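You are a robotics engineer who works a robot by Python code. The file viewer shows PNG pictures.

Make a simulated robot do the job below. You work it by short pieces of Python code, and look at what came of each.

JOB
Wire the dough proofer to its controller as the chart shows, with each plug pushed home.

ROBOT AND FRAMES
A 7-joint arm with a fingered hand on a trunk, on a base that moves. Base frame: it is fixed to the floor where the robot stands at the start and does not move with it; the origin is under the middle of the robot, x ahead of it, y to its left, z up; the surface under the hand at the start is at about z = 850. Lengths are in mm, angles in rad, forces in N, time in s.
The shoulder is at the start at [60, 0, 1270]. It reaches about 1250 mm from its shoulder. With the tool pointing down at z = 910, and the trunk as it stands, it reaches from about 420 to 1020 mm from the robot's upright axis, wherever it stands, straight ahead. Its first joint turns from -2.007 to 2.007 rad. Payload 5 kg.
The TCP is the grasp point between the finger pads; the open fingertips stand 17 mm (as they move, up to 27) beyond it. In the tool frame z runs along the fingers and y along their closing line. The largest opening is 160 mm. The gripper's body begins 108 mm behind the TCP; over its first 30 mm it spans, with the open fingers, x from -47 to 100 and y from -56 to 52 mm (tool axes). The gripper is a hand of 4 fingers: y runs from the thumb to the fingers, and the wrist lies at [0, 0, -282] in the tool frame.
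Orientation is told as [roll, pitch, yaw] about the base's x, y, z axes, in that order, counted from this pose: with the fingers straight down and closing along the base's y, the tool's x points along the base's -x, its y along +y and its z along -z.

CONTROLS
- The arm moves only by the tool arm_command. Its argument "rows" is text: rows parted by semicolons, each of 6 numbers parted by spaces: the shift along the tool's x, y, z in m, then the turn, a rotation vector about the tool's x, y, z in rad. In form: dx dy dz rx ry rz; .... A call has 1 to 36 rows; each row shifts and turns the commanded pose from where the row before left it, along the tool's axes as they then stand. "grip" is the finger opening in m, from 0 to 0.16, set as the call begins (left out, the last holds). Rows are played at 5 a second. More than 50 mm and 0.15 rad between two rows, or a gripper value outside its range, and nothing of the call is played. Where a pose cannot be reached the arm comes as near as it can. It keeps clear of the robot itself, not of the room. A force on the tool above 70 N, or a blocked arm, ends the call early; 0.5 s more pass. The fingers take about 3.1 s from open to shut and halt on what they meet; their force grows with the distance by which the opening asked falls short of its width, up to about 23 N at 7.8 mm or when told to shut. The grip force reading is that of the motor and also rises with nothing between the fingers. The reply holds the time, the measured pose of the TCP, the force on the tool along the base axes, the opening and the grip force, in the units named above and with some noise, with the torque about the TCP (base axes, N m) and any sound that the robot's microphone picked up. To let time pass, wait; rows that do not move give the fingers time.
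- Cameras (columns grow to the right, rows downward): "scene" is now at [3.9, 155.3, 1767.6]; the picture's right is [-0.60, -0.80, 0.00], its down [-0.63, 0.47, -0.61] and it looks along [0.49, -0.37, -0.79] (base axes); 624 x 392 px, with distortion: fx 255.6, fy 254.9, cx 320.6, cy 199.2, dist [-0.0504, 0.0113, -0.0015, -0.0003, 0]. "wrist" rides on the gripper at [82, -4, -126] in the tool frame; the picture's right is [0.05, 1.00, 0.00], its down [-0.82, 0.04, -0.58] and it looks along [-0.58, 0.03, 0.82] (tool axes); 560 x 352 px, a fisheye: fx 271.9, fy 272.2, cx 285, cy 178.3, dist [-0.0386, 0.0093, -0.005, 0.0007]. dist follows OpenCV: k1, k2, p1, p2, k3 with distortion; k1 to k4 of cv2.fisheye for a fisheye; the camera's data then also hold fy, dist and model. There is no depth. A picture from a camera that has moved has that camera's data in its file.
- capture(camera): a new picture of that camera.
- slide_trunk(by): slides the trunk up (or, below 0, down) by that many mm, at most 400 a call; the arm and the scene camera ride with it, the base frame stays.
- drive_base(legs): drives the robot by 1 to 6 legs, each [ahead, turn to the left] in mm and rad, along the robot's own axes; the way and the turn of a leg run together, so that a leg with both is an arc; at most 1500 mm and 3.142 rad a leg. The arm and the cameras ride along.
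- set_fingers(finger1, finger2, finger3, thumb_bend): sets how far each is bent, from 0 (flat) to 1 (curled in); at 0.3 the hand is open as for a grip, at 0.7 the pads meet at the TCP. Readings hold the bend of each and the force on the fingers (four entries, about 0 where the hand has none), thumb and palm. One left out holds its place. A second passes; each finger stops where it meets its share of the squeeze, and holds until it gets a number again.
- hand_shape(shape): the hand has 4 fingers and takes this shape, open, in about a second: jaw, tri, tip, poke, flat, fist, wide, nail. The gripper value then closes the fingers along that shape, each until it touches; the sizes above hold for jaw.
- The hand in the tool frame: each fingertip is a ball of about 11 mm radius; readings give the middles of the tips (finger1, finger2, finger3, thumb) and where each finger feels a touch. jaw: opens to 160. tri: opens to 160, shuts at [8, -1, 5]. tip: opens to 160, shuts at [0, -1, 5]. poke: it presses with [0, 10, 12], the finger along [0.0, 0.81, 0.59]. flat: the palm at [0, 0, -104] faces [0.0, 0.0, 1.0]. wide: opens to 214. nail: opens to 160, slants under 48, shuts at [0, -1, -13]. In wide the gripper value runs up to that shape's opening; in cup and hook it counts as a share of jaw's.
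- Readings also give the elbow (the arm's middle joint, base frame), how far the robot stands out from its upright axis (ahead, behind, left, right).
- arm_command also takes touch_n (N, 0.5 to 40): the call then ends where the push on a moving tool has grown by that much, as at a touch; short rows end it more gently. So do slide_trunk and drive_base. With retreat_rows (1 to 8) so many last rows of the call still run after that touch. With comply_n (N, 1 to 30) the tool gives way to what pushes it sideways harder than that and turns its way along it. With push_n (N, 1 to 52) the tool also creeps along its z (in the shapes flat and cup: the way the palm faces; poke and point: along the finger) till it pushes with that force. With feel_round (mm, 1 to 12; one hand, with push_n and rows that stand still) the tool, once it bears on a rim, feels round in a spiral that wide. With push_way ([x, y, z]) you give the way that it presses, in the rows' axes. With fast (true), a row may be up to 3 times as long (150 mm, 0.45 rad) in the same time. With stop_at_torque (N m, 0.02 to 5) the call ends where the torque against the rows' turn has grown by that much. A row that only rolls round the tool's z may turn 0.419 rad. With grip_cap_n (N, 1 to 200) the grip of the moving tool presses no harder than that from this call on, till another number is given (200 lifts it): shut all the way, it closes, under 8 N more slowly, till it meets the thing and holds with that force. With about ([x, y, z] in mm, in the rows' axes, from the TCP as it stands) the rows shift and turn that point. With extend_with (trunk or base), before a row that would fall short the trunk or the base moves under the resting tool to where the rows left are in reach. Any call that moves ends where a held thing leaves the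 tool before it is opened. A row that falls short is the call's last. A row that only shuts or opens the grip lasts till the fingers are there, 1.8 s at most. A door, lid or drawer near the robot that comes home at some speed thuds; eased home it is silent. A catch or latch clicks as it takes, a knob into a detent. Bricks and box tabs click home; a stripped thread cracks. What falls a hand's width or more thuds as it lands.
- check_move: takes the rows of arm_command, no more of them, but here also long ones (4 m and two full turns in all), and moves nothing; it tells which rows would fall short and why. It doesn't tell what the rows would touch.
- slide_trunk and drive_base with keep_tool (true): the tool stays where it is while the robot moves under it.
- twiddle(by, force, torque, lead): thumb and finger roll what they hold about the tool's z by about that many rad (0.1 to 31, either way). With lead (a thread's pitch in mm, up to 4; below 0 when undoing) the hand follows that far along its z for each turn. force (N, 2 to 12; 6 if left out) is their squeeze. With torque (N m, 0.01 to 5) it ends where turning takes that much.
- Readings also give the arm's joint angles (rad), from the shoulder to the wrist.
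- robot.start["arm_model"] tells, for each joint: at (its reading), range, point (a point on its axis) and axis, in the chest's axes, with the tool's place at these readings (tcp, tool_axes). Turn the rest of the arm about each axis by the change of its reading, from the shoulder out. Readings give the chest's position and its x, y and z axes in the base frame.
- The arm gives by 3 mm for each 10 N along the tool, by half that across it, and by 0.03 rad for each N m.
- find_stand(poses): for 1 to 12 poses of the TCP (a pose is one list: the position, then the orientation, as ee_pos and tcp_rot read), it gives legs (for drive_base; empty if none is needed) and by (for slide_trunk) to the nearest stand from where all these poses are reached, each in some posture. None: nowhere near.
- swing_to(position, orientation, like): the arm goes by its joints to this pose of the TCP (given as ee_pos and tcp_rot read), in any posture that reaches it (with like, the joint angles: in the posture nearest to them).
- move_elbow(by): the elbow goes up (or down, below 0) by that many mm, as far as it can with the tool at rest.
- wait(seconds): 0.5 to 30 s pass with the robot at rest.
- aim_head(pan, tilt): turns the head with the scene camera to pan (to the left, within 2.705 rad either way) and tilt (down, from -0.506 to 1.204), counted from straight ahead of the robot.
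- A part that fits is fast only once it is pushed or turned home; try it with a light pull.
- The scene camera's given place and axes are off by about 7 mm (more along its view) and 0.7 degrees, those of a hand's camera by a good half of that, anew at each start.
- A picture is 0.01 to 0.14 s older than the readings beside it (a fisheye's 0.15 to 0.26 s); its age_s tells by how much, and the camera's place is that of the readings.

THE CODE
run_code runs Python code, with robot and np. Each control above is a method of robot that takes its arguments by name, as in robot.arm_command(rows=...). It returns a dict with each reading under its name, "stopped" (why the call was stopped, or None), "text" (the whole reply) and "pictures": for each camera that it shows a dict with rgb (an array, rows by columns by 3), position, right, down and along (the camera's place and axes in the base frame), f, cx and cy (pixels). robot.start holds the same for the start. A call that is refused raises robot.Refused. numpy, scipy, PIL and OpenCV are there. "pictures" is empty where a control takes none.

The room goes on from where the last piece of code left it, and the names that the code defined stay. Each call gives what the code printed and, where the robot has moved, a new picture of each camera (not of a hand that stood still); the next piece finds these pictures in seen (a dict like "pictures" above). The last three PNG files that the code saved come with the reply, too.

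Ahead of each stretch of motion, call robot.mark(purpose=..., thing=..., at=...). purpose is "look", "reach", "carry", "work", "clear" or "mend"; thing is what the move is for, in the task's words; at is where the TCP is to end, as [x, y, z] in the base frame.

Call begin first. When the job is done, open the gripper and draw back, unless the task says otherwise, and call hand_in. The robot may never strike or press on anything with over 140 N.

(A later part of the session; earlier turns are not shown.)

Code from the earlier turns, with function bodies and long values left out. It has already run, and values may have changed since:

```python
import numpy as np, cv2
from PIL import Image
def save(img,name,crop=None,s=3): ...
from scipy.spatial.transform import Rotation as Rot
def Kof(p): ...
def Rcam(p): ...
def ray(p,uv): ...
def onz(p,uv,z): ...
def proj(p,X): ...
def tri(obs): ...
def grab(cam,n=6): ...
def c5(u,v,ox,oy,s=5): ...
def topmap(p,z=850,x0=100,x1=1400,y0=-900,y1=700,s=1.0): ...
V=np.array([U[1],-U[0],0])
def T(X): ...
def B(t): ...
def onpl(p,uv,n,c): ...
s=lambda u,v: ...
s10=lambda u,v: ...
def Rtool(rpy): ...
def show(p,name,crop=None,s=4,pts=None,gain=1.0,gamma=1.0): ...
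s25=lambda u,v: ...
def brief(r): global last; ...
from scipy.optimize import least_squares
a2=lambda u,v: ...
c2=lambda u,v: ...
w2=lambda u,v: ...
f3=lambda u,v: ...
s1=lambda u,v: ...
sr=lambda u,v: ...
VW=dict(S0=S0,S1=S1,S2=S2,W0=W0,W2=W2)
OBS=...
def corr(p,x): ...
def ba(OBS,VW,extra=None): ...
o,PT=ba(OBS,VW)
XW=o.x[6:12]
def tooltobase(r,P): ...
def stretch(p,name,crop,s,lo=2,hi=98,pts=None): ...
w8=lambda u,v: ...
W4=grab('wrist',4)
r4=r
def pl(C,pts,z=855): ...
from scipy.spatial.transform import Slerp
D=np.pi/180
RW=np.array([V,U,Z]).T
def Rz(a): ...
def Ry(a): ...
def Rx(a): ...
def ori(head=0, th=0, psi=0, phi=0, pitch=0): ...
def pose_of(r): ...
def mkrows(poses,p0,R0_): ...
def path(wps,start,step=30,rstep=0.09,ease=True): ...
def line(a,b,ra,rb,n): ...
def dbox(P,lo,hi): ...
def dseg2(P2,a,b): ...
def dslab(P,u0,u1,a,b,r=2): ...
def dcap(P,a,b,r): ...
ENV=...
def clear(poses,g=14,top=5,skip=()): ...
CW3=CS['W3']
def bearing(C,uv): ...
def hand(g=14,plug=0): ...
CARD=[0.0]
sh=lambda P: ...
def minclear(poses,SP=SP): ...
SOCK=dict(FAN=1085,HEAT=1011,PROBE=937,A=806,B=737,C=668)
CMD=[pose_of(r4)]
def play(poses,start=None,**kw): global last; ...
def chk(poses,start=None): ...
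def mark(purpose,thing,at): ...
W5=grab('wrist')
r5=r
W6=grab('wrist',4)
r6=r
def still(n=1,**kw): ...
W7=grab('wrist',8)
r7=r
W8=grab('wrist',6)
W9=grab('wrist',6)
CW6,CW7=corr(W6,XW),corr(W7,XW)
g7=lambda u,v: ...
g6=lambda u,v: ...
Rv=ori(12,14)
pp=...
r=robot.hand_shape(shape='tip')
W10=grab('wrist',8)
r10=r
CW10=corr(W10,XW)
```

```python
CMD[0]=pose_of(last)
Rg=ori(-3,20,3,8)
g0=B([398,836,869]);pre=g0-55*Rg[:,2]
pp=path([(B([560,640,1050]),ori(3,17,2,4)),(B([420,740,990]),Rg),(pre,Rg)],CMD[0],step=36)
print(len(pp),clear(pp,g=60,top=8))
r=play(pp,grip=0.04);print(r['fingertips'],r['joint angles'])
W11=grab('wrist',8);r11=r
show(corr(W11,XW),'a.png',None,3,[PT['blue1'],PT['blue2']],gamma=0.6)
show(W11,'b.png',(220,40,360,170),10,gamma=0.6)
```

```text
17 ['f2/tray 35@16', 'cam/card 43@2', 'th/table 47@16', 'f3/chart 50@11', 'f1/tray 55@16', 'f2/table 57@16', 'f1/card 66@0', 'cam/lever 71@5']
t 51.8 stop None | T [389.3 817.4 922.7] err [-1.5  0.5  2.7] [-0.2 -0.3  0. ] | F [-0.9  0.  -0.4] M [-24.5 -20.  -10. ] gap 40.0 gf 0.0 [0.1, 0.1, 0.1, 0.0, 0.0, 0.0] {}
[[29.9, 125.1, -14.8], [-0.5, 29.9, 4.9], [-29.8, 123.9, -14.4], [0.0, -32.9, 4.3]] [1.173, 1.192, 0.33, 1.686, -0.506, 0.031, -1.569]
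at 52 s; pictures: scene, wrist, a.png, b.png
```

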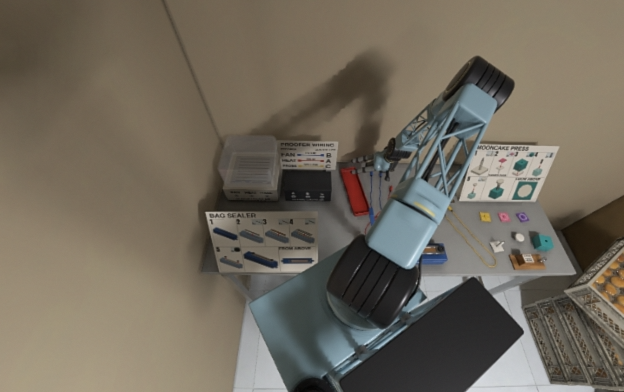

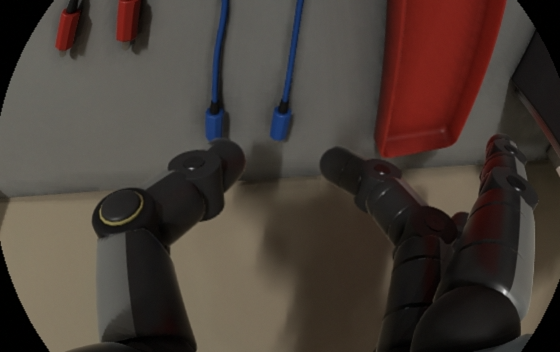

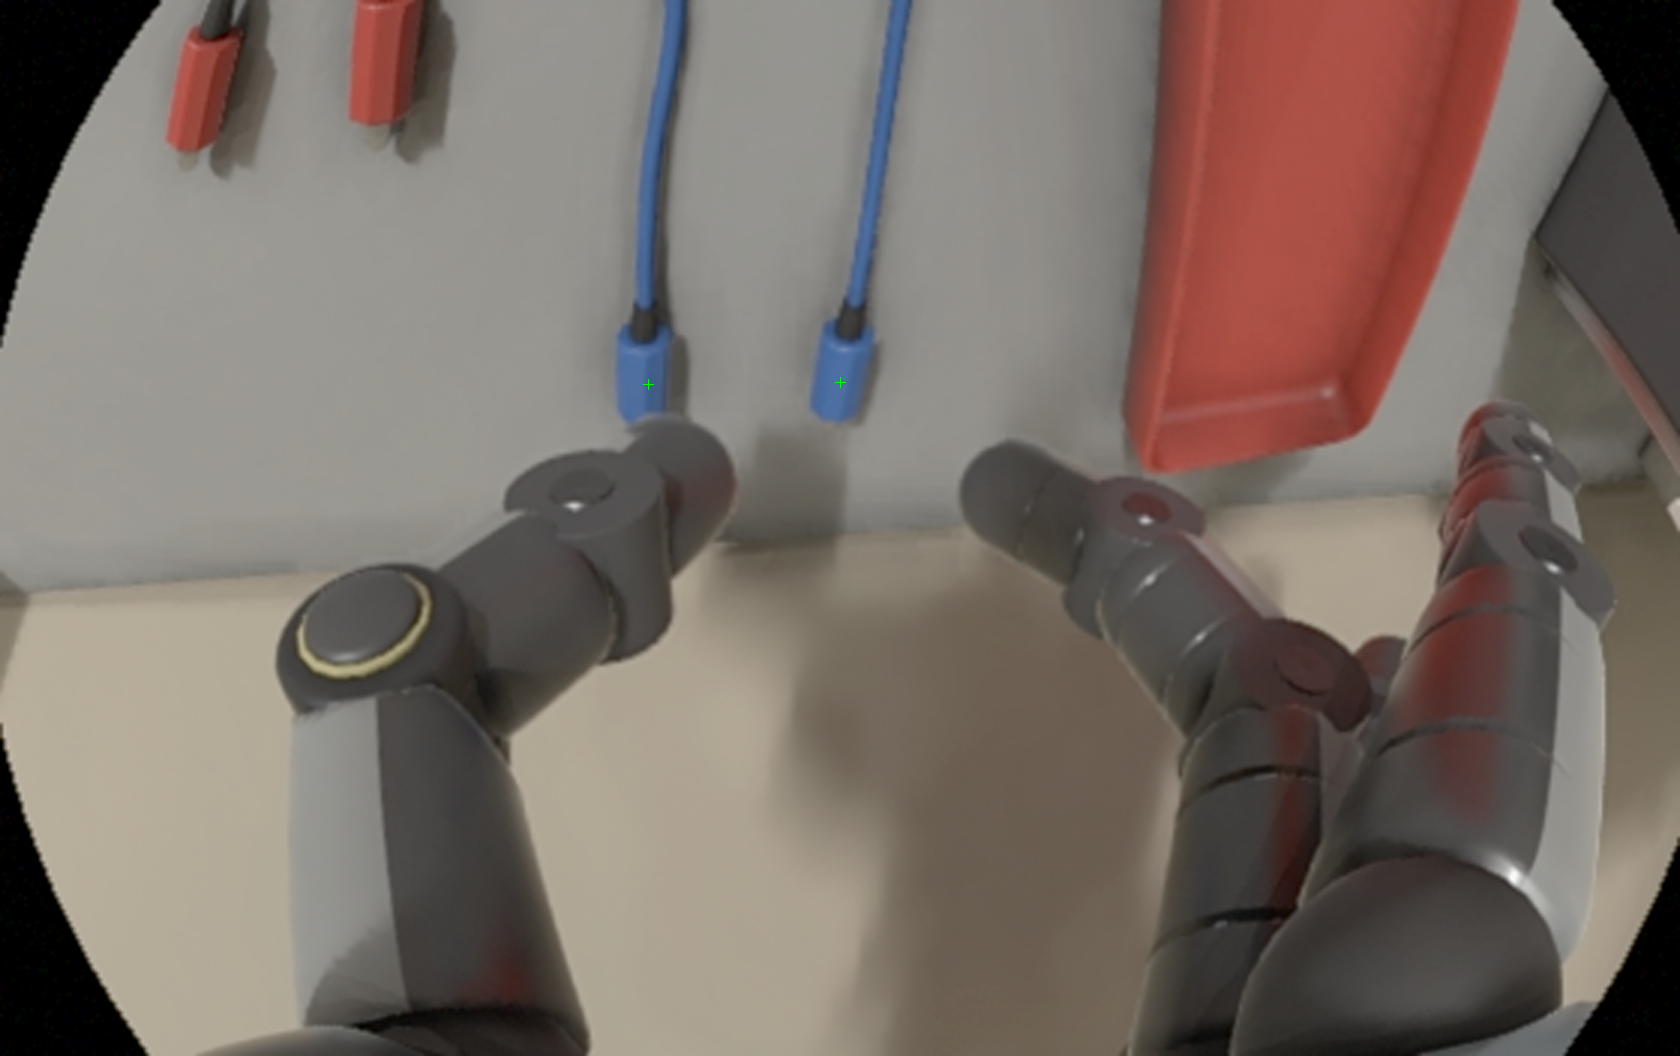

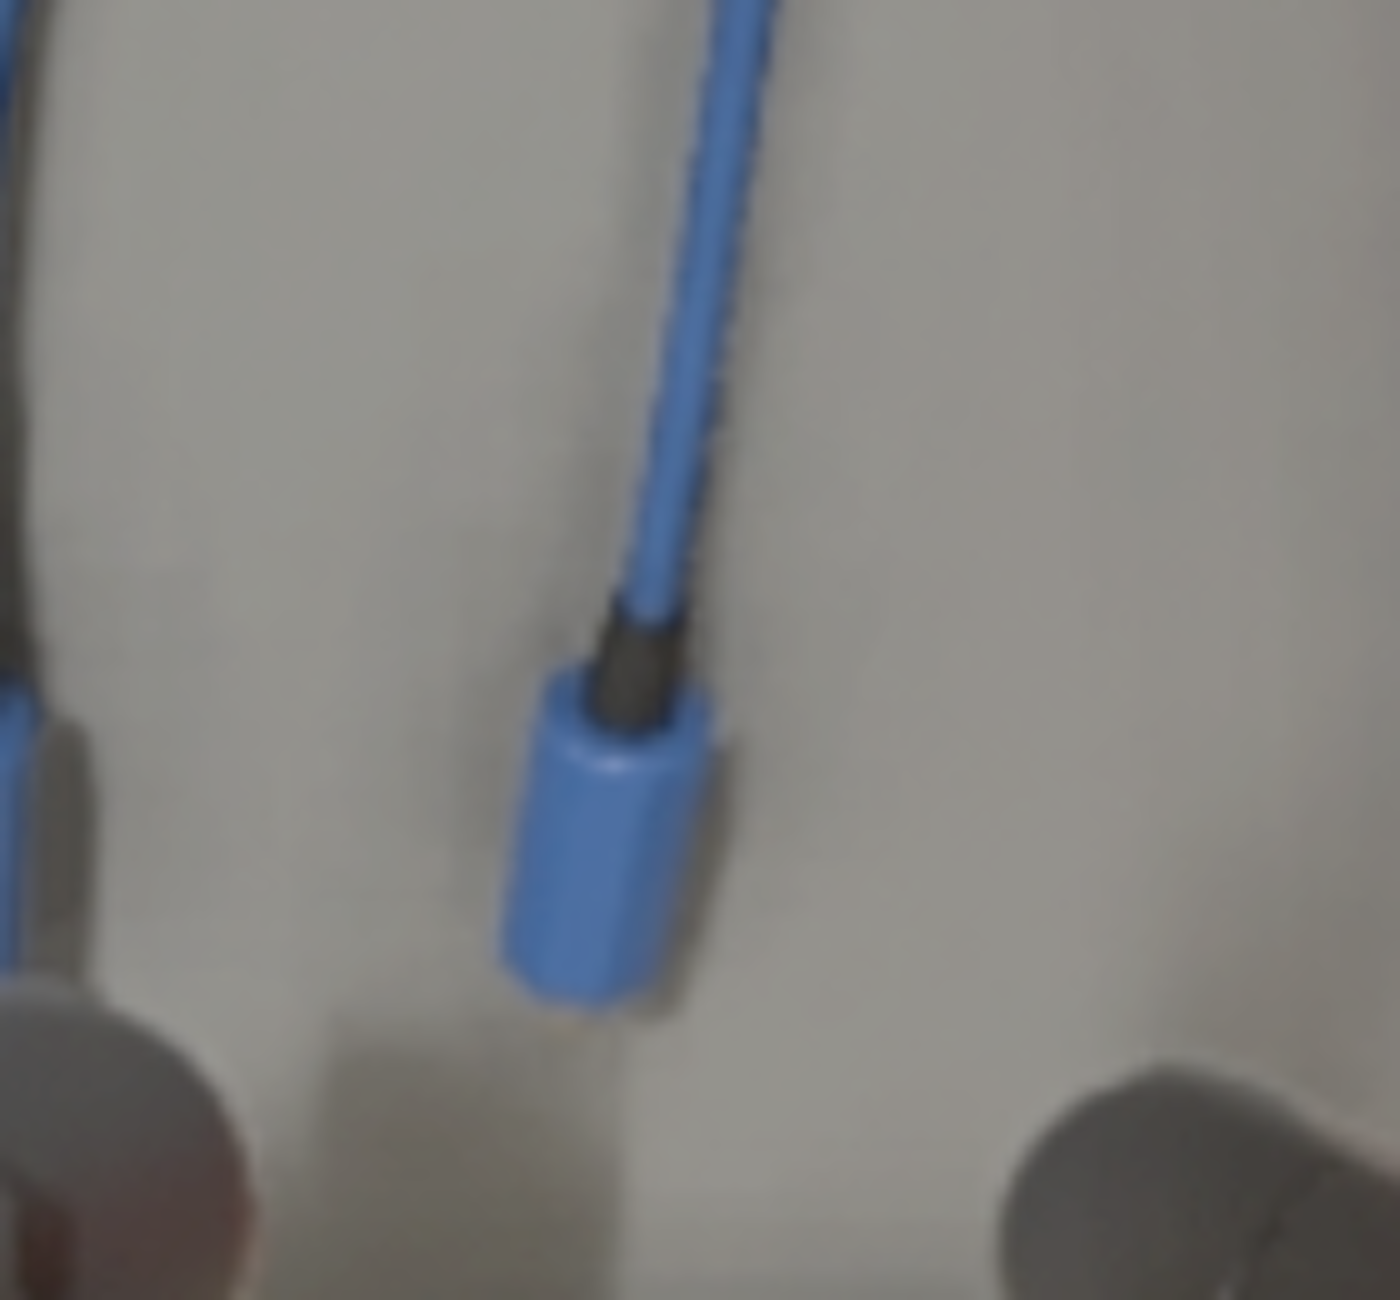

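```python
CW11=corr(W11,XW)
k10=lambda u,v:c5(u,v,220,40,10)
for z in (865,867): 
    a=T(onz(CW11,k10(612,768),z));b=T(onz(CW11,k10(575,1010),z));print('top flat',a,b,np.linalg.norm(b-a),np.arctan2(*(b-a)[:2])/D)
a=T(onz(CW11,k10(541,705),859));b=T(onz(CW11,k10(713,725),859));print('rear sides',a,b,np.linalg.norm(a-b))
print('boot end',T(onz(CW11,k10(650,612),859)))
print('wall edge',T(onz(CW11,f3(900,530),852)))
def plugpts(P,Rp,L=27,w=14,pin=10,rp=2.8,boot=10):
    # P: centre of rear face; Rp columns: forward,left,up
    an=(np.arange(9)+.5)*np.pi/4;ro=w/2/np.cos(np.pi/8);segs=[]
    ring=lambda x,r,an:np.c_[np.full(len(an),x),r*np.cos(an),r*np.sin(an)]
    segs+=[ring(0,ro,an),ring(L,ro,an),ring(L+pin,rp,np.linspace(0,2*np.pi,13)),ring(-boot,2.8,np.linspace(0,2*np.pi,13))]
    segs+=[np.array([segs[0][i],segs[1][i]]) for i in range(8)]
    return [s_@Rp.T+P for s_ in segs]
def showl(p,name,crop,s,segs,gamma=0.6,gain=1.0,pts=None):
    img=p['rgb'][crop[1]:crop[3],crop[0]:crop[2]].astype(np.float32)
    img=(255*(np.clip(img*gain,0,255)/255)**gamma).astype(np.uint8);img=cv2.resize(img,None,fx=s,fy=s,interpolation=cv2.INTER_CUBIC)
    for sg in segs:
        q=(proj(p,sg)-crop[:2]+.5)*s-.5
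        cv2.polylines(img,[np.round(q*16).astype(np.int32)],False,(0,255,0),1,cv2.LINE_AA,4)
    Image.fromarray(img).save(name)
def Rplug(head=0,pitch=0,roll=0): return RW@Rz(head*D)@Ry(-pitch*D)@Rx(roll*D)
showl(CW11,'a.png',(190,80,310,160),12,plugpts(B([399,834,859]),Rplug(-4)))
showl(CW11,'b.png',(40,0,170,70),12,[],gamma=0.8)
# joint hubs of thumb and fingers in the tool frame
def tool_ray_x(C,r,uv,x):
    p,R=pose_of(r);o=R.T@(C['position']-p);d=R.T@ray(C,uv);return o+d*(x-o[0])/d[0]
for n,uv,x in [('th mid',(360,622),16),('th dist',(583,490),13),('f2 mid',(1303,672),13),('f2 dist',(1145,508),12),('f1 mid',(1548,550),43),('f1 dist',(1528,448),42)]: print(n,tool_ray_x(CW11,r11,f3(*uv),x))
```

```text
top flat [397.5 833.2 865. ] [395.7 859.4 865. ] 26.271480907319177 -3.918666372826341
top flat [397.2 831.3 867. ] [395.5 857.2 867. ] 25.906091485196193 -3.918666372826574
rear sides [392.9 832.1 859. ] [405.8 834.8 859. ] 13.229800304183712
boot end [400.5 823.5 859. ]
wall edge [423.2 931.6 852. ]
th mid [ 16.  -61.5 -56.1]
th dist [ 13.  -40.3 -18.5]
f2 mid [ 13.   63.3 -55.1]
f2 dist [ 12.   51.3 -14.5]
f1 mid [ 43.   84.9 -66.9]
f1 dist [ 42.  112.3 -35.2]
at 52 s; pictures: a.png, b.png
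```

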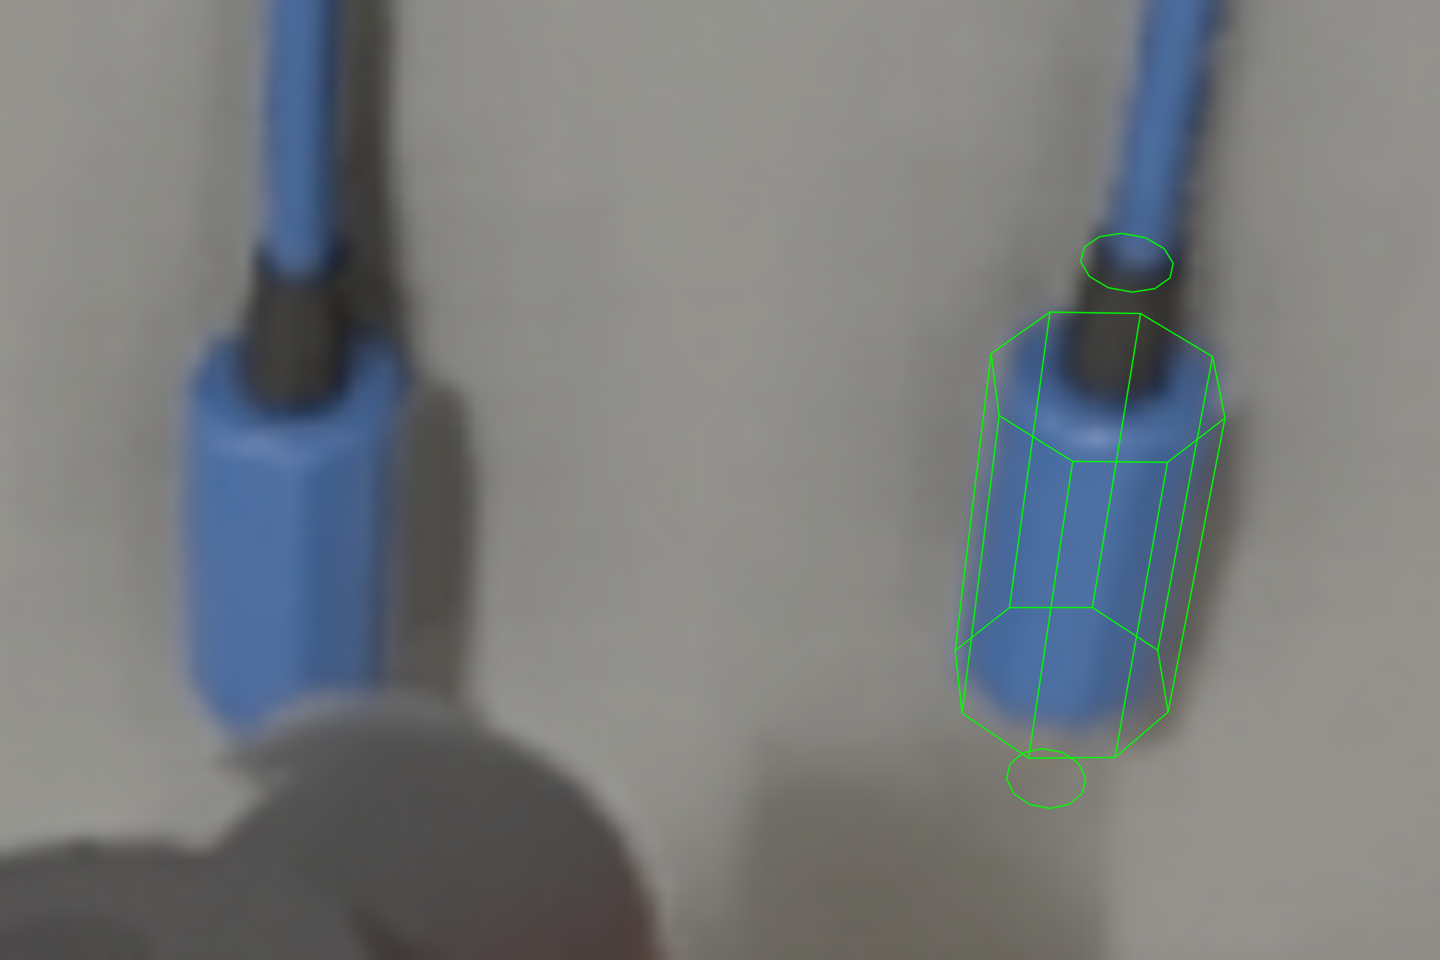

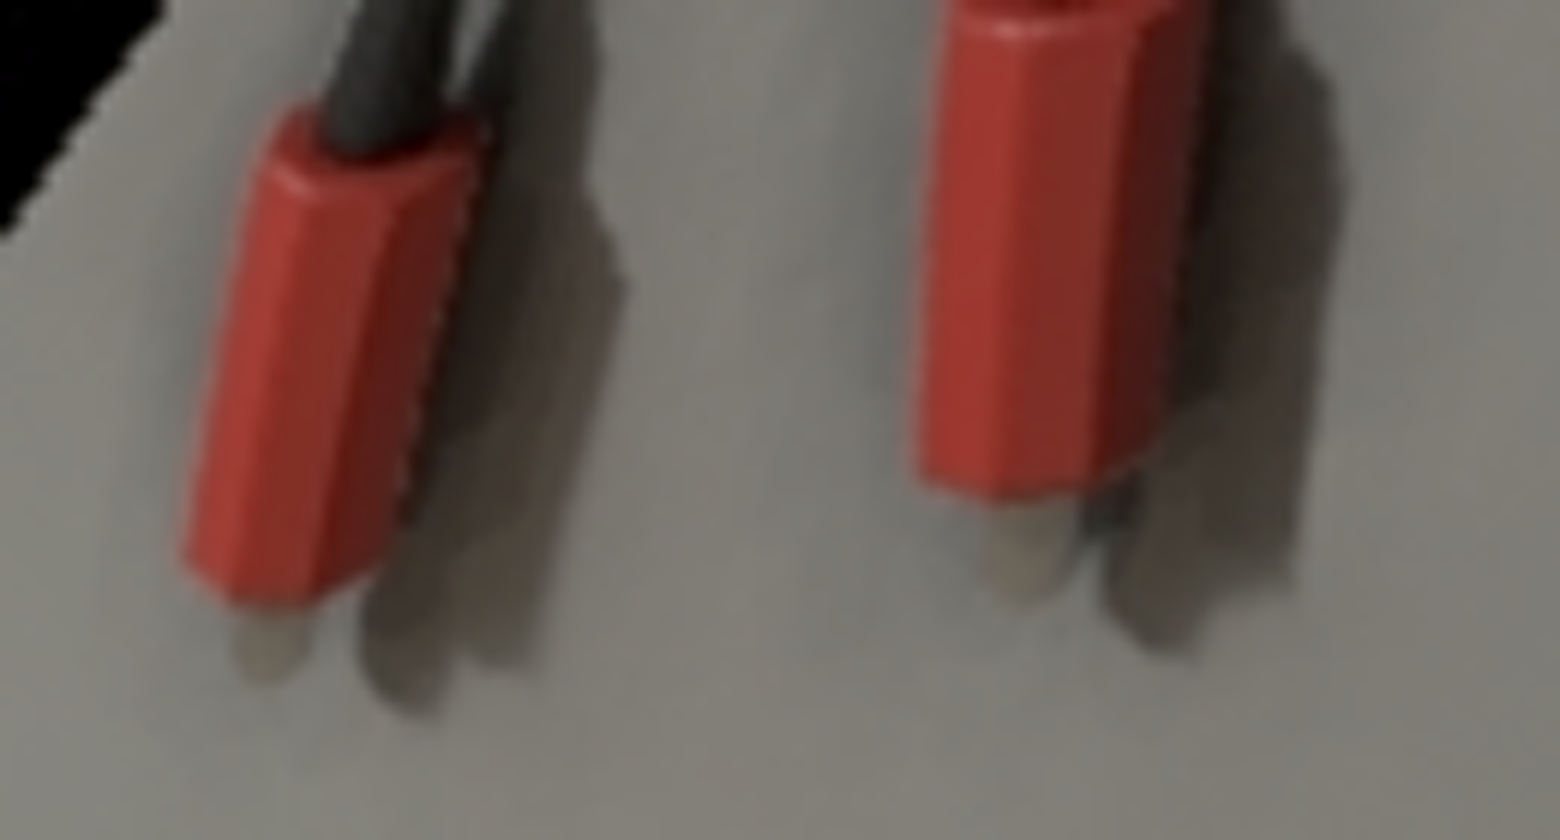

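```python
from scipy.ndimage import map_coordinates, gaussian_filter
def lum(p): return p['rgb'].astype(float)@[.3,.59,.11]
def ball_edges(p,r,i,a0,a1,x):
    C=corr(p,x);P=tooltobase(r,r['fingertips'][i]);c=proj(C,P);rad=10.5/np.linalg.norm(P-C['position'])*272
    L=lum(p);out=[]
    for a in np.arange(a0,a1+1,12)*D:
        t=np.arange(rad-6,rad+7,0.1);xs=c[0]+t*np.cos(a);ys=c[1]+t*np.sin(a)
        v=map_coordinates(L,[ys,xs],order=3);g=np.gradient(v);k=np.argmax(g)
        if g[k]>0.4: out.append((xs[k],ys[k]))
    return np.array(out)
EDG=[]
for p,r_,lst in [(W11,r11,[(1,130,235),(3,-50,30)]),(W6,r6,[(0,130,235),(1,130,235),(2,130,235),(3,-50,30)]),(W5,r5,[(0,130,235),(1,130,235),(2,130,235),(3,-50,30)]),(W4,r4,[(2,90,190)])]:
    for i,a0,a1 in lst: EDG.append((p,r_,i,ball_edges(p,r_,i,a0,a1,XW)))
def ballres(x,rb):
    out=[]
    for p,r_,i,E in EDG:
        C=corr(p,x);P=tooltobase(r_,r_['fingertips'][i])-C['position'];d=ray(C,E).reshape(-1,3)
        out.append(np.linalg.norm(np.cross(d,P),axis=1)-rb)
    return out
for (p,r_,i,E),e in zip(EDG,ballres(XW,10.5)): print(i,e)
def dark(p,uv,rad=4,sg=0.8):
    L=gaussian_filter(lum(p),sg);u,v=int(round(uv[0])),int(round(uv[1]));w=L[v-rad:v+rad+1,max(u-rad,0):u+rad+1]
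    j,i=np.unravel_index(np.argmin(w),w.shape);u,v=max(u-rad,0)+i,v-rad+j
    rr=2;w=L[v-rr:v+rr+1,u-rr:u+rr+1];m=np.clip(w.min()+0.6*(w.max()-w.min())-w,0,None);yy,xx=np.mgrid[-rr:rr+1,-rr:rr+1]
    return np.array([u+(m*xx).sum()/m.sum(),v+(m*yy).sum()/m.sum()])
VW.update(W6=W6,W7=W7,W8=W8,W10=W10,W11=W11,W9=W9)
OBS['sockC']=dict(S0=OBS['sockC']['S0'],W10=dark(W10,f3(551,259),2));OBS['sockB']=dict(S1=OBS['sockB']['S1'],W10=dark(W10,f3(717,288),2));OBS['sockA']=dict(S0=OBS['sockA']['S0'],W10=dark(W10,f3(886,324),2),W9=dark(W9,(44,45),2))
OBS['PROBE']=dict(W6=dark(W6,g6(329,495),2),W10=dark(W10,f3(1158,400),2))
OBS['HEAT']=dict(W6=dark(W6,g6(480,820),2),W7=dark(W7,g7(146,608),2),W8=dark(W8,f3(89,722),2),W10=dark(W10,f3(1275,437),2))
OBS['FAN']=dict(W7=dark(W7,g7(320,865),2),W8=dark(W8,f3(171,835),2),W10=dark(W10,f3(1368,472),2))
OBS['blue1'].update(W11=f3(842,371),W10=f3(206,425));OBS['blue2'].update(W10=f3(157,412));OBS['red1'].update(W10=f3(85,300));OBS['red2'].update(W11=f3(204,90),W10=f3(46,290))
OBS['ctrlTFR']['W10']=f3(407,323)
def extra(x,X,C):
    e=np.concatenate(ballres(x[6:12],0));return list((e-e.mean())/1.2)
o,PT=ba(OBS,VW,extra);XS=o.x[:6];XW=o.x[6:12]
print(XS[:3]*1000,XS[3:],XW[:3]*1000,XW[3:],np.sqrt(np.mean(o.fun**2)),np.concatenate(ballres(XW,0)).mean())
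for n in ['sockA','sockB','sockC','PROBE','HEAT','FAN','blue1','blue2','red1','red2','stripR','stripL','tblFL']: print(n,T(PT[n]),{k:np.round(proj(corr(VW[k],XS if k[0]=='S' else XW),PT[n])-uv,1).tolist() for k,uv in OBS[n].items()})
for (p,r_,i,E),e in zip(EDG,ballres(XW,10.5)): print(i,e)
```

```text
1 [-3.4 -3.4 -3.4 -3.4 -3.4 -3.4 -3.2 -2.9 -2.3]
3 [3.  3.3 3.3 3.6 3.7 3.3 3. ]
0 [-0.8 -1.2 -1.  -1.1 -0.9 -0.8 -0.7 -0.5 -0.5]
1 [ 0.4  0.1 -0.   0.  -0.3 -0.1 -0.2 -0.4 -0.8]
2 [ 1.   0.9  0.5  0.7  0.1 -0.6 -0.7 -1.6 -1.5]
3 [0.2 0.2 0.1 0.3 0.  0.2 0.8]
0 [ 1.3  1.3  1.1  0.9  0.6  0.1 -0.2 -0.4 -0.8]
1 [ 1.6  1.7  0.9  0.5  0.2 -0.4 -0.9 -1.3 -1.7]
2 [ 1.8  1.7  1.3  1.1  0.8  0.3 -0.  -0.5 -1.1]
3 [-1.  -1.1 -1.1 -1.2 -0.6 -0.3  0.1]
2 [ 0.2 -0.3 -0.9 -1.2 -1.8 -1.8 -2.2 -2.5 -2.6]
[ 4.7 16.1 -8.2] [ 5.8  1.7 -2.1] [-0.2  7.3 -0.9] [-0.5  0.1  4.2] 0.91874659413275 10.705491140583366
sockA [812.3 676.1 876.7] {'S0': [2.0, 0.5], 'W10': [0.3, 0.5], 'W9': [0.2, -0.2]}
sockB [737.5 663.7 895.3] {'S1': [0.2, 0.0], 'W10': [0.0, -0.1]}
sockC [667.5 663.7 896.1] {'S0': [0.0, -0.0], 'W10': [0.0, -0.0]}
PROBE [935.3 662.6 897.2] {'W6': [0.6, 0.2], 'W10': [-0.9, 0.2]}
HEAT [1009.9  662.7  898.9] {'W6': [0.6, 1.4], 'W7': [-0.3, -0.3], 'W8': [0.7, -1.0], 'W10': [-0.8, 1.1]}
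FAN [1079.4  658.6  904.1] {'W7': [-0.3, -0.1], 'W8': [1.1, -0.2], 'W10': [-0.0, 0.8]}
blue1 [398.5 848.  857.3] {'S0': [0.2, 0.2], 'S1': [-0.5, 0.1], 'W0': [0.2, -1.1], 'W2': [-0.5, 0.0], 'W11': [0.1, 0.1], 'W10': [0.0, 0.7]}
blue2 [349.3 845.3 857.1] {'S0': [-0.1, 0.2], 'S1': [0.2, -0.1], 'W0': [0.1, -0.8], 'W2': [-0.1, -0.3], 'W10': [0.2, 0.9]}
red1 [306.9 750.5 856.6] {'S0': [-0.3, -0.1], 'S1': [-0.1, -0.2], 'W0': [-0.2, -0.1], 'W2': [-0.1, 0.1], 'W10': [-0.1, -0.1]}
red2 [261.4 742.5 858.9] {'S0': [-0.3, -0.1], 'S1': [0.0, -0.2], 'W0': [-0.1, -0.3], 'W11': [0.1, 0.1], 'W10': [-0.6, -0.3]}
stripR [ -9.1 682.1 849.2] {'S0': [-0.6, -0.1], 'S2': [-0.2, 0.1], 'W0': [-0.2, -0.1]}
stripL [203.8 681.1 853. ] {'S0': [0.1, -0.0], 'S1': [-0.1, 0.2], 'W0': [0.1, 0.1]}
tblFL [1183.9  293.6  851.8] {'S0': [-0.3, -0.2], 'S2': [-0.3, 0.0], 'W2': [-0.2, -0.2], 'S1': [0.2, 0.3]}
1 [-3.1 -3.  -2.8 -2.7 -2.6 -2.5 -2.3 -2.  -1.5]
3 [3.1 3.4 3.3 3.5 3.6 3.1 2.7]
0 [-0.3 -0.6 -0.2 -0.3 -0.1  0.   0.1  0.2  0. ]
1 [ 0.7  0.5  0.5  0.7  0.5  0.7  0.6  0.5 -0. ]
2 [ 0.9  1.1  0.9  1.2  0.8  0.3  0.2 -0.6 -0.5]
3 [ 0.3  0.2 -0.   0.1 -0.3 -0.2  0.4]
0 [2.1 2.2 2.1 2.  1.7 1.2 0.8 0.5 0. ]
1 [ 2.   2.3  1.7  1.5  1.2  0.7  0.2 -0.3 -0.7]
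2 [1.9 2.  1.9 1.9 1.8 1.3 1.1 0.6 0. ]
3 [-0.7 -0.9 -0.9 -1.  -0.5 -0.2  0.1]
2 [-1.1 -1.5 -2.  -2.2 -2.5 -2.4 -2.5 -2.6 -2.4]
at 52 s; pictures: none, as the robot has not moved
```

```python
def grab(cam='wrist',n=6):
    rs=[robot.capture(camera=cam) for i in range(n)];ims=[r['pictures'][cam] for r in rs]
    q=dict(ims[-1]);q['rgb']=np.mean([i['rgb'].astype(float) for i in ims],0).round().astype(np.uint8)
    for k in ['position','right','down','along']: q[k]=np.mean([i[k] for i in ims],0)
    for k in ['ee_pos','tcp_rot','fingertips','ft_force','ft_torque']:
        if k in rs[-1]: q[k]=np.mean([r[k] for r in rs],0)
    q['r']=rs[-1]
    return q
W12=grab('wrist',8);print(W12['r']['text']);print(T(W12['position']),T(W11['position']),T(r11['ee_pos']),r11['tcp_rot'])
for p,r_ in [(W11,r11),(W6,r6),(W5,r5),(W4,r4),(W10,r10),(W7,r7)]:
    P_,R_=pose_of(r_);print(R_.T@(p['position']-P_),Rot.from_matrix(R_.T@Rcam(p)).as_rotvec()*1000)
```

```text
taken
[ 375.4  697.  1009.2] [ 375.4  697.  1009.2] [389.3 817.4 922.7] [0.144, -0.357, -0.613]
[  81.8   -2.  -124.4] [-490.7 -464.  1466.9]
[  81.4   -5.3 -124.3] [-491.5 -466.3 1467.7]
[  80.    -5.9 -125.1] [-490.7 -465.7 1464.1]
[  81.    -2.3 -125. ] [-490.  -468.5 1466.3]
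[  80.3   -2.6 -126.1] [-489.7 -464.2 1467.4]
[  81.5   -4.7 -125.4] [-491.8 -464.8 1467. ]
at 52 s; pictures: none, as the robot has not moved
```

```python
MR=Rot.from_rotvec(np.array([-490.7,-465.6,1466.6])/1000).as_matrix();MP=np.array([81.5,-4,-125.5])
def toolof(p):
    R=Rcam(p)@MR.T;return p['position']-R@MP,R
def t2b(p,P): q,R=toolof(p);return np.array(P,float)@R.T+q
def ballres(x,rb):
    out=[]
    for p,r_,i,E in EDG:
        C=corr(p,x);P=t2b(p,r_['fingertips'][i])-C['position'];d=ray(C,E).reshape(-1,3)
        out.append(np.linalg.norm(np.cross(d,P),axis=1)-rb)
    return out
OBS['sockA'].pop('W9',None)
def extra(x,X,C):
    e=np.concatenate(ballres(x[6:12],0));out=list((e-e.mean())/1.0)
    S=T(np.array([X[n] for n in ['sockA','sockB','sockC','PROBE','HEAT','FAN']]))
    out+=list((S[:,2]-S[:,2].mean())/0.5)+list((S[:,1]-S[:,1].mean())/1.5)
    Zs=np.array([X[n][2] for n in ['blue1','blue2','red1','red2','y1','y2']]);out+=list((Zs-Zs.mean())/0.5)
    return out
o,PT=ba(OBS,VW,extra);XS=o.x[:6];XW=o.x[6:12]
print(XS[:3]*1000,XS[3:],XW[:3]*1000,XW[3:],np.sqrt(np.mean(o.fun**2)),np.concatenate(ballres(XW,0)).mean())
for n in ['sockA','sockB','sockC','PROBE','HEAT','FAN','blue1','blue2','red1','red2','y1','y2','stripR','stripL','tblFL']: print(n,T(PT[n]),{k:np.round(proj(corr(VW[k],XS if k[0]=='S' else XW),PT[n])-uv,1).tolist() for k,uv in OBS[n].items()})
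for (p,r_,i,E),e in zip(EDG,ballres(XW,10.5)): print(i,e)
print(T(toolof(W12)[0]),T(r11['ee_pos']))
```

```text
[ 5.1 16.6 -7.5] [ 5.8  2.1 -2.1] [ 0.9  7.  -0.9] [-1.5  0.1  5.1] 0.5981361675008398 10.696146069523188
sockA [806.2 663.  896.6] {'S0': [-0.0, 0.1], 'W10': [-0.0, 0.1]}
sockB [736.5 663.1 896.6] {'S1': [0.2, -0.1], 'W10': [0.0, -0.0]}
sockC [666.9 663.5 896.6] {'S0': [-0.1, 0.0], 'W10': [-0.0, -0.0]}
PROBE [935.2 663.  896.6] {'W6': [0.4, 0.0], 'W10': [-0.4, 0.4]}
HEAT [1010.7  663.8  896.6] {'W6': [0.4, 1.3], 'W7': [-0.2, -0.4], 'W8': [0.7, -1.2], 'W10': [-0.4, 1.0]}
FAN [1085.9  663.6  896.7] {'W7': [0.0, 0.0], 'W8': [1.0, -0.4], 'W10': [-0.3, 0.7]}
blue1 [397.5 848.3 856.9] {'S0': [0.2, 0.3], 'S1': [-0.6, 0.1], 'W0': [0.3, -0.9], 'W2': [-0.5, 0.0], 'W11': [0.1, 0.2], 'W10': [-0.1, 0.7]}
blue2 [348.4 845.6 857. ] {'S0': [-0.1, 0.2], 'S1': [0.3, -0.1], 'W0': [0.2, -0.6], 'W2': [-0.1, -0.3], 'W10': [0.1, 1.0]}
red1 [305.9 750.5 856.9] {'S0': [-0.3, -0.1], 'S1': [-0.0, -0.2], 'W0': [0.1, 0.1], 'W2': [-0.2, -0.0], 'W10': [-0.4, -0.0]}
red2 [260.  743.4 857.3] {'S0': [-0.0, 0.0], 'S1': [-0.0, 0.0], 'W0': [-0.4, -0.5], 'W11': [0.4, 0.1], 'W10': [-0.4, -0.4]}
y1 [ 65.8 611.  857. ] {'S0': [-0.0, -0.0], 'S2': [-0.3, 0.1], 'W0': [-0.1, -0.1]}
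y2 [ 21.3 635.2 857. ] {'S0': [-0.1, -0.2], 'S2': [0.1, -0.2], 'W0': [0.0, -0.1]}
stripR [-10.  682.7 848.3] {'S0': [-0.6, -0.0], 'S2': [-0.3, -0.0], 'W0': [-0.2, -0.2]}
stripL [203.  681.9 852. ] {'S0': [0.1, 0.0], 'S1': [-0.1, 0.2], 'W0': [0.1, 0.1]}
tblFL [1183.1  294.3  851.7] {'S0': [-0.2, -0.1], 'S2': [-0.2, 0.0], 'W2': [-0.1, -0.1], 'S1': [0.1, 0.4]}
1 [-0.1  0.2  0.5  0.6  0.6  0.5  0.6  0.6  0.7]
3 [0.6 0.5 0.1 0.2 0.4 0.1 0.1]
0 [-0.3 -0.6 -0.4 -0.5 -0.4 -0.3 -0.3 -0.2 -0.4]
1 [ 0.6  0.4  0.3  0.4  0.2  0.4  0.2  0.  -0.4]
2 [ 0.9  0.9  0.7  0.9  0.5 -0.1 -0.2 -1.  -1. ]
3 [ 0.2  0.2  0.1  0.3 -0.   0.2  0.7]
0 [0.7 0.9 0.9 0.8 0.8 0.5 0.3 0.3 0. ]
1 [ 0.6  1.   0.5  0.5  0.4  0.1 -0.2 -0.4 -0.6]
2 [0.7 0.8 0.8 1.  1.  0.8 0.8 0.6 0.2]
3 [0.7 0.5 0.4 0.1 0.4 0.4 0.5]
2 [-1.4 -1.3 -1.2 -0.9 -0.9 -0.5 -0.3 -0.3 -0.1]
[391.6 817.4 921.7] [389.3 817.4 922.7]
at 52 s; pictures: none, as the robot has not moved
```

```python
def chroma(p,col):
    f=p['rgb'].astype(float);R_,G_,B_=f[...,0],f[...,1],f[...,2]
    return dict(blue=B_-R_,red=R_-G_,yellow=(R_+G_)/2-B_)[col]
PW,PL=12.4,26.0
def hullpts(C,P,Rp,w,L):
    an=(np.arange(8)+.5)*np.pi/4;ro=w/2/np.cos(np.pi/8)
    Q=np.vstack([np.c_[np.full(8,x),ro*np.cos(an),ro*np.sin(an)] for x in (0,L)])@Rp.T+P
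    q=proj(C,Q);h=cv2.convexHull(q.astype(np.float32),returnPoints=False).ravel();return q,h
def sd_poly(poly,E):
    c=poly.mean(0);out=np.full(len(E),-1e9)
    for a,b in zip(poly,np.roll(poly,-1,0)):
        n=np.array([b[1]-a[1],a[0]-b[0]]);nn=np.linalg.norm(n)
        if nn<1e-6: continue
        n/=nn
        if n@(a-c)<0:n=-n
        out=np.maximum(out,(E-a)@n)
    return out
def edges(C,col,poly,keep=None,rng=3.5):
    M=chroma(C,col);c=poly.mean(0);E=[]
    for a,b in zip(poly,np.roll(poly,-1,0)):
        l=np.linalg.norm(b-a);n=np.array([b[1]-a[1],a[0]-b[0]])/max(l,1e-6)
        if n@(a-c)<0:n=-n
        for t in (np.arange(max(int(l/1.5),1))+.5)/max(int(l/1.5),1):
            m=a+(b-a)*t
            if keep is not None and not keep(m,n): continue
            ts=np.arange(-rng-1,rng+1.01,.1);v=map_coordinates(M,[m[1]+ts*n[1],m[0]+ts*n[0]],order=1)
            hi,lo=v[:8].mean(),v[-8:].mean()
            if hi-lo<18: continue
            k=np.where(v>(hi+lo)/2)[0].max();E.append(m+ts[k]*n)
    return np.array(E)
def fit_table(p,col,u,v,head,z=857,size=False,name='a.png',pitch=0):
    C=corr(p,XW);x=np.array([u,v,head,PW,PL],float)
    mk=lambda x:hullpts(C,B([x[0],x[1],z]),Rplug(x[2],pitch),x[3],x[4])
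    for it in range(4):
        q,h=mk(x);bo=proj(C,B([x[0],x[1],z])-6*Rplug(x[2])[:,0]);sc=272/np.linalg.norm(B([x[0],x[1],z])-C['position'])
        E=edges(C,col,q[h],lambda m,n:np.linalg.norm(m-bo)>5.2*sc)
        def res(y):
            q,h=mk(y);return np.r_[sd_poly(q[h],E),(y[3]-PW)*(0.01 if size else 30),(y[4]-PL)*(0.05 if size else 30)]
        o=least_squares(res,x,loss='soft_l1',f_scale=0.4);x=o.x
    print('fit',np.round(x,2).tolist(),'n',len(E),'rms %.2f'%np.sqrt(np.mean(o.fun**2)))
    c=q.mean(0).astype(int);crop=(max(c[0]-35,0),max(c[1]-35,0),c[0]+35,c[1]+35)
    showl(C,name,np.array(crop),14,plugpts(B([x[0],x[1],z]),Rplug(x[2],pitch),L=x[4],w=x[3])+[])
    return x
xb=fit_table(W12,'blue',398.5,835,-4,size=True)
xr=fit_table(W12,'red',267,732,-35,size=True,name='b.png')
```

```text
fit [398.28, 833.27, -6.01, 11.86, 27.22] n 49 rms 0.30
fit [265.81, 731.71, -34.78, 12.07, 25.27] n 61 rms 0.25
at 52 s; pictures: a.png, b.png
```

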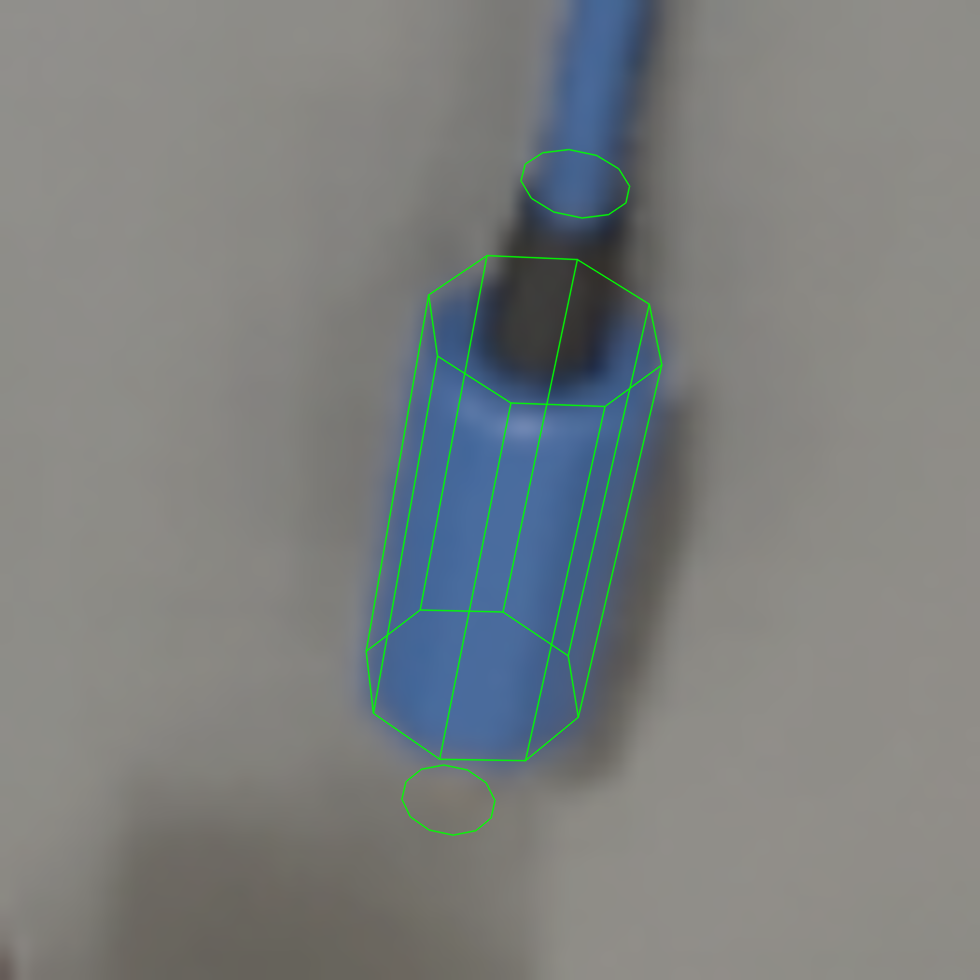

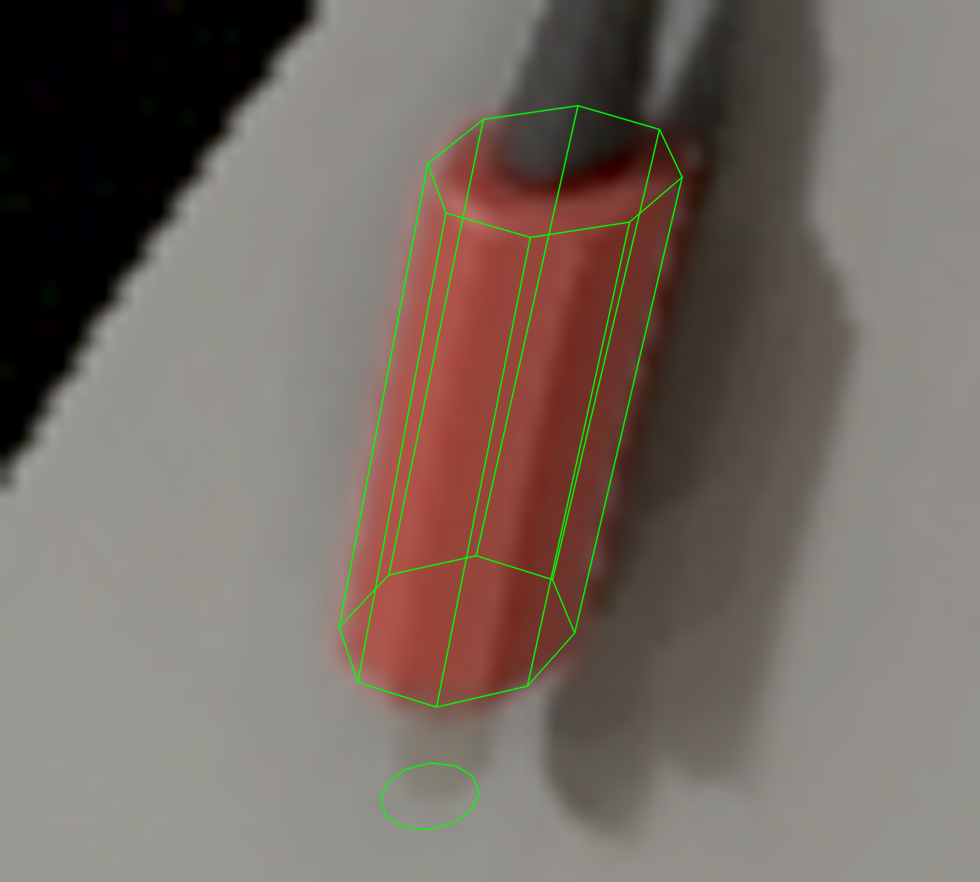

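```python
PW,PL=12.0,26.0
PIN=np.array([0,-1.3,4.6]);ZT=850.8
def sync(p=None):
    p=p or grab('wrist',2);CMD[0]=toolof(p);return p
def grasp_pose(u,v,head,th=20,psi=3,phi=2,back=5.0,h=11.0):
    R=ori(head,th,psi,phi);P=B([u,v,ZT+h])+back*Rplug(head)[:,0];return P-R@PIN,R
sync(W12)
g,Rg=grasp_pose(398.2,834.8,-5)
mark('reach','blue plug',T(g))
pp=path([(g+[0,0,25]-5*Rplug(-5)[:,0],Rg),(g+[0,0,6],Rg)],CMD[0],step=12)
print(clear(pp+[(g,Rg)],g=26,top=8))
r=play(pp,grip=0.026)
W13=grab('wrist',6);print(T(toolof(W13)[0]-g),T(Rot.from_matrix(toolof(W13)[1]@Rg.T).as_rotvec())/D,r['fingertips'])
xb=fit_table(W13,'blue',398.2,834.8,-5)
```

```text
['f1/tray -10@7', 'f2/tray -7@7', 'f2/table -2@7', 'th/table -1@7', 'f1/table 10@7', 'f3/tray 12@7', 'f3/table 31@7', 'th/tray 44@5']
t 53.7 stop None | T [396.8 838.9 873.3] err [-2.2  0.7  1.1] [-0.1 -0.  -0.3] | F [0.3 0.7 0.8] M [ 7.6 30.7 10. ] gap 26.1 gf 0.0 [0.0, 0.0, 0.0, 0.0, 0.1, 0.1] {}
[-0.1  0.4  6.1] [ 0.  -0.  -0.2] [[29.9, 125.1, -14.8], [-0.3, 24.3, 6.8], [-29.5, 123.6, -15.3], [0.2, -25.4, 4.1]]
fit [398.97, 834.49, -6.43, 12.01, 26.0] n 60 rms 0.49
at 54 s; pictures: scene, wrist, a.png
```

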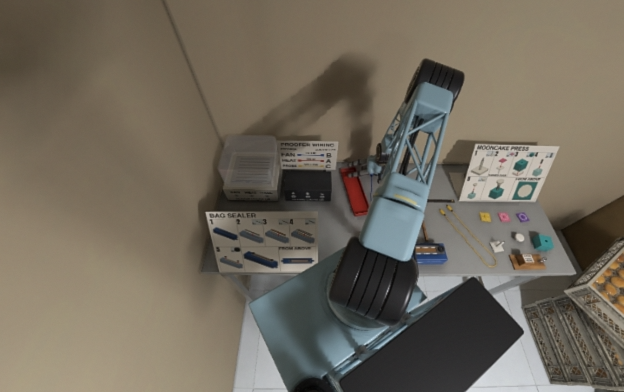

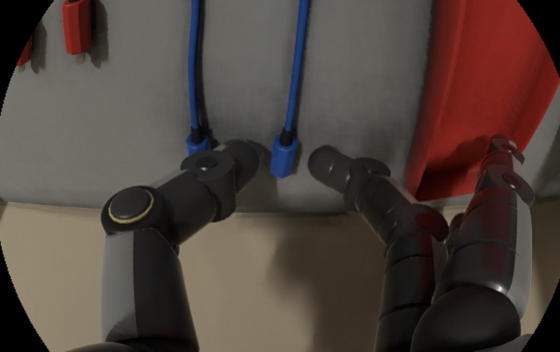

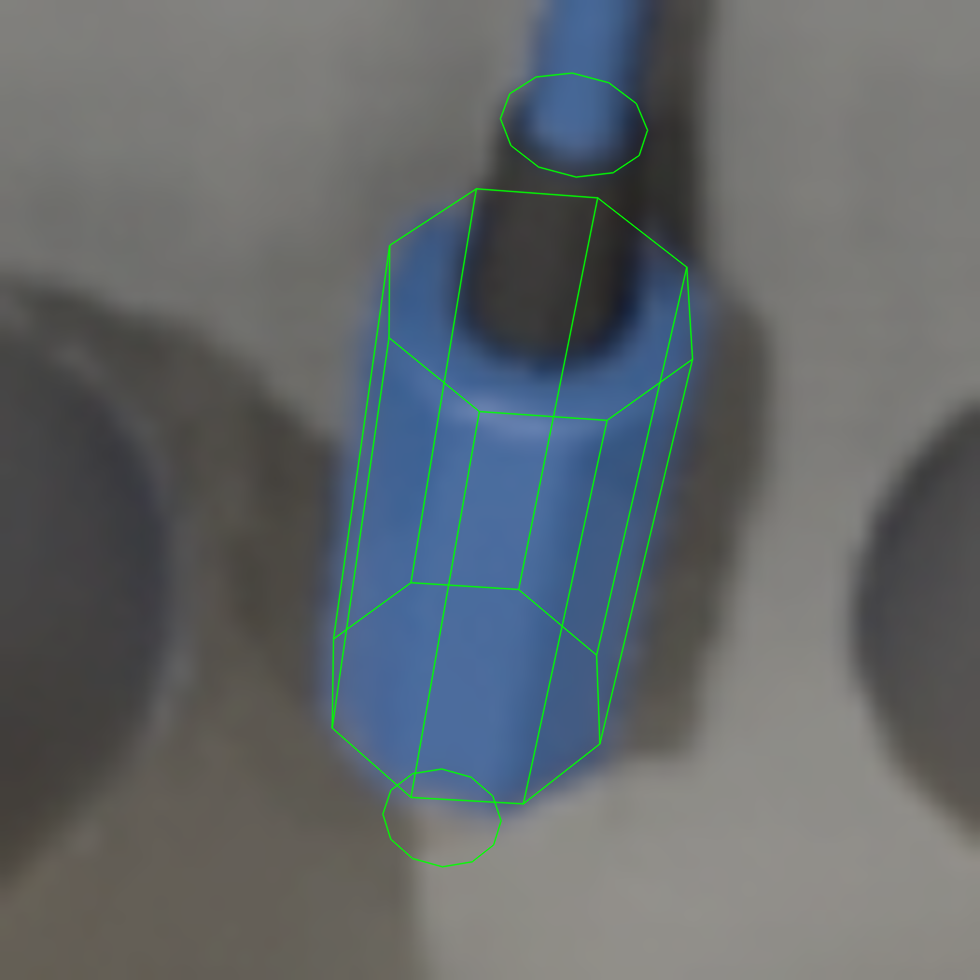

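```python
ENV['tray']=lambda P:dbox((P-[497,727,0])@Rz(-12*D),(-42,-146,850),(42,146,877))
sync(W13)
g,Rg=grasp_pose(398.8,834.6,-5.5)
r=play(path([(g+[0,0,-3],Rg)],CMD[0],step=1.5,ease=False),touch_n=2.5)
W14=grab('wrist',4);print(T(toolof(W14)[0]-g))
r=robot.wait(seconds=0.5);brief(r);print(r['finger forces'],r.get('touch'))
```

```text
t 55.2 stop stopped in row 5: the force on the tool changed by as much as was asked; the commanded pose now lies on the row's line, as far along as the tool got | T [397.6 839.2 872.1] err [-2.   1.2  8.9] [-0.1 -0.2  0.2] | F [ 1.1 -0.9  1.7] M [ 31.6 -43.6  10. ] gap 25.3 gf 0.1 [0.0, 0.0, 0.0, 0.0, 2.1, 0.0] {'touch': [None, None, None, [8.2, -27.8, 19.4]]}
[-2.8 -0.   5.4]
t 55.8 stop None | T [397.7 839.2 872.1] rpy [0.034, -0.352, -0.615] | F(T) [ 0.5 -1.   2.2] M [-0.03, 0.03, 0.01] gap 25.2 gf 0.1
[0.0, 0.0, 0.1, 0.0, 2.0, 0.1] [None, None, None, [7.6, -27.7, 19.1]]
at 56 s; pictures: scene, wrist
```

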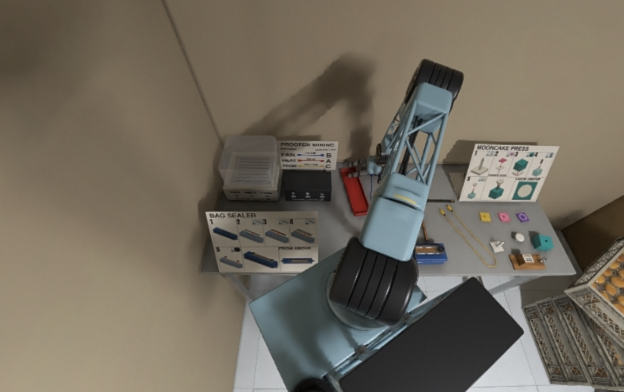

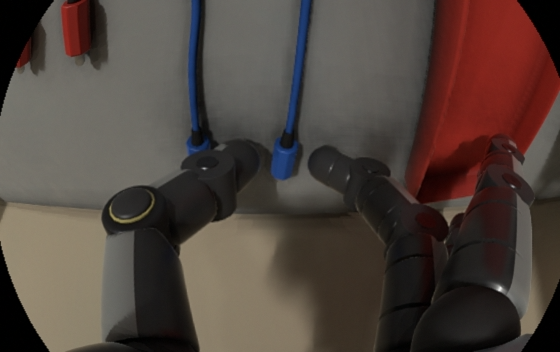

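```python
xb=fit_table(W14,'blue',398.2,834.8,-5)
W15=grab('wrist',6);xb=fit_table(W15,'blue',398.2,834.8,-5)
for p in (W12,W13,W14,W15): print(T(toolof(p)[0]),T(Rot.from_matrix(toolof(p)[1]@Rg.T).as_rotvec())/D)
print([T(robot.capture(camera='wrist')['pictures']['wrist']['position']) for i in range(4)])
print(r['fingertips'])
show(corr(W15,XW),'a.png',(200,110,380,220),9,t2b(W15,[[8,-27.7,19],[-8,-27.7,19],[0,-27.7,19]]),gamma=0.5)
show(W4,'b.png',(190,200,330,290),10,gamma=0.5)
```

```text
fit [397.46, 835.73, -6.77, 12.05, 26.0] n 60 rms 0.61
fit [397.31, 835.33, -6.74, 12.05, 26.0] n 61 rms 0.63
[391.6 817.4 921.7] [-0.6  5.8  2.6]
[398.9 838.6 872.3] [ 0.  -0.   0.3]
[396.7 838.  871.6] [-0.1 -0.2  0.2]
[396.8 838.1 871.6] [-0.1 -0.1  0.2]
[array([394.7, 718.1, 961.1]), array([394.7, 718.1, 961.1]), array([394.7, 718.1, 961.1]), array([394.7, 718.1, 961.1])]
[[29.9, 125.1, -14.8], [-0.3, 24.3, 6.8], [-29.5, 123.6, -15.3], [0.2, -25.4, 4.1]]
at 56 s; pictures: a.png, b.png
```

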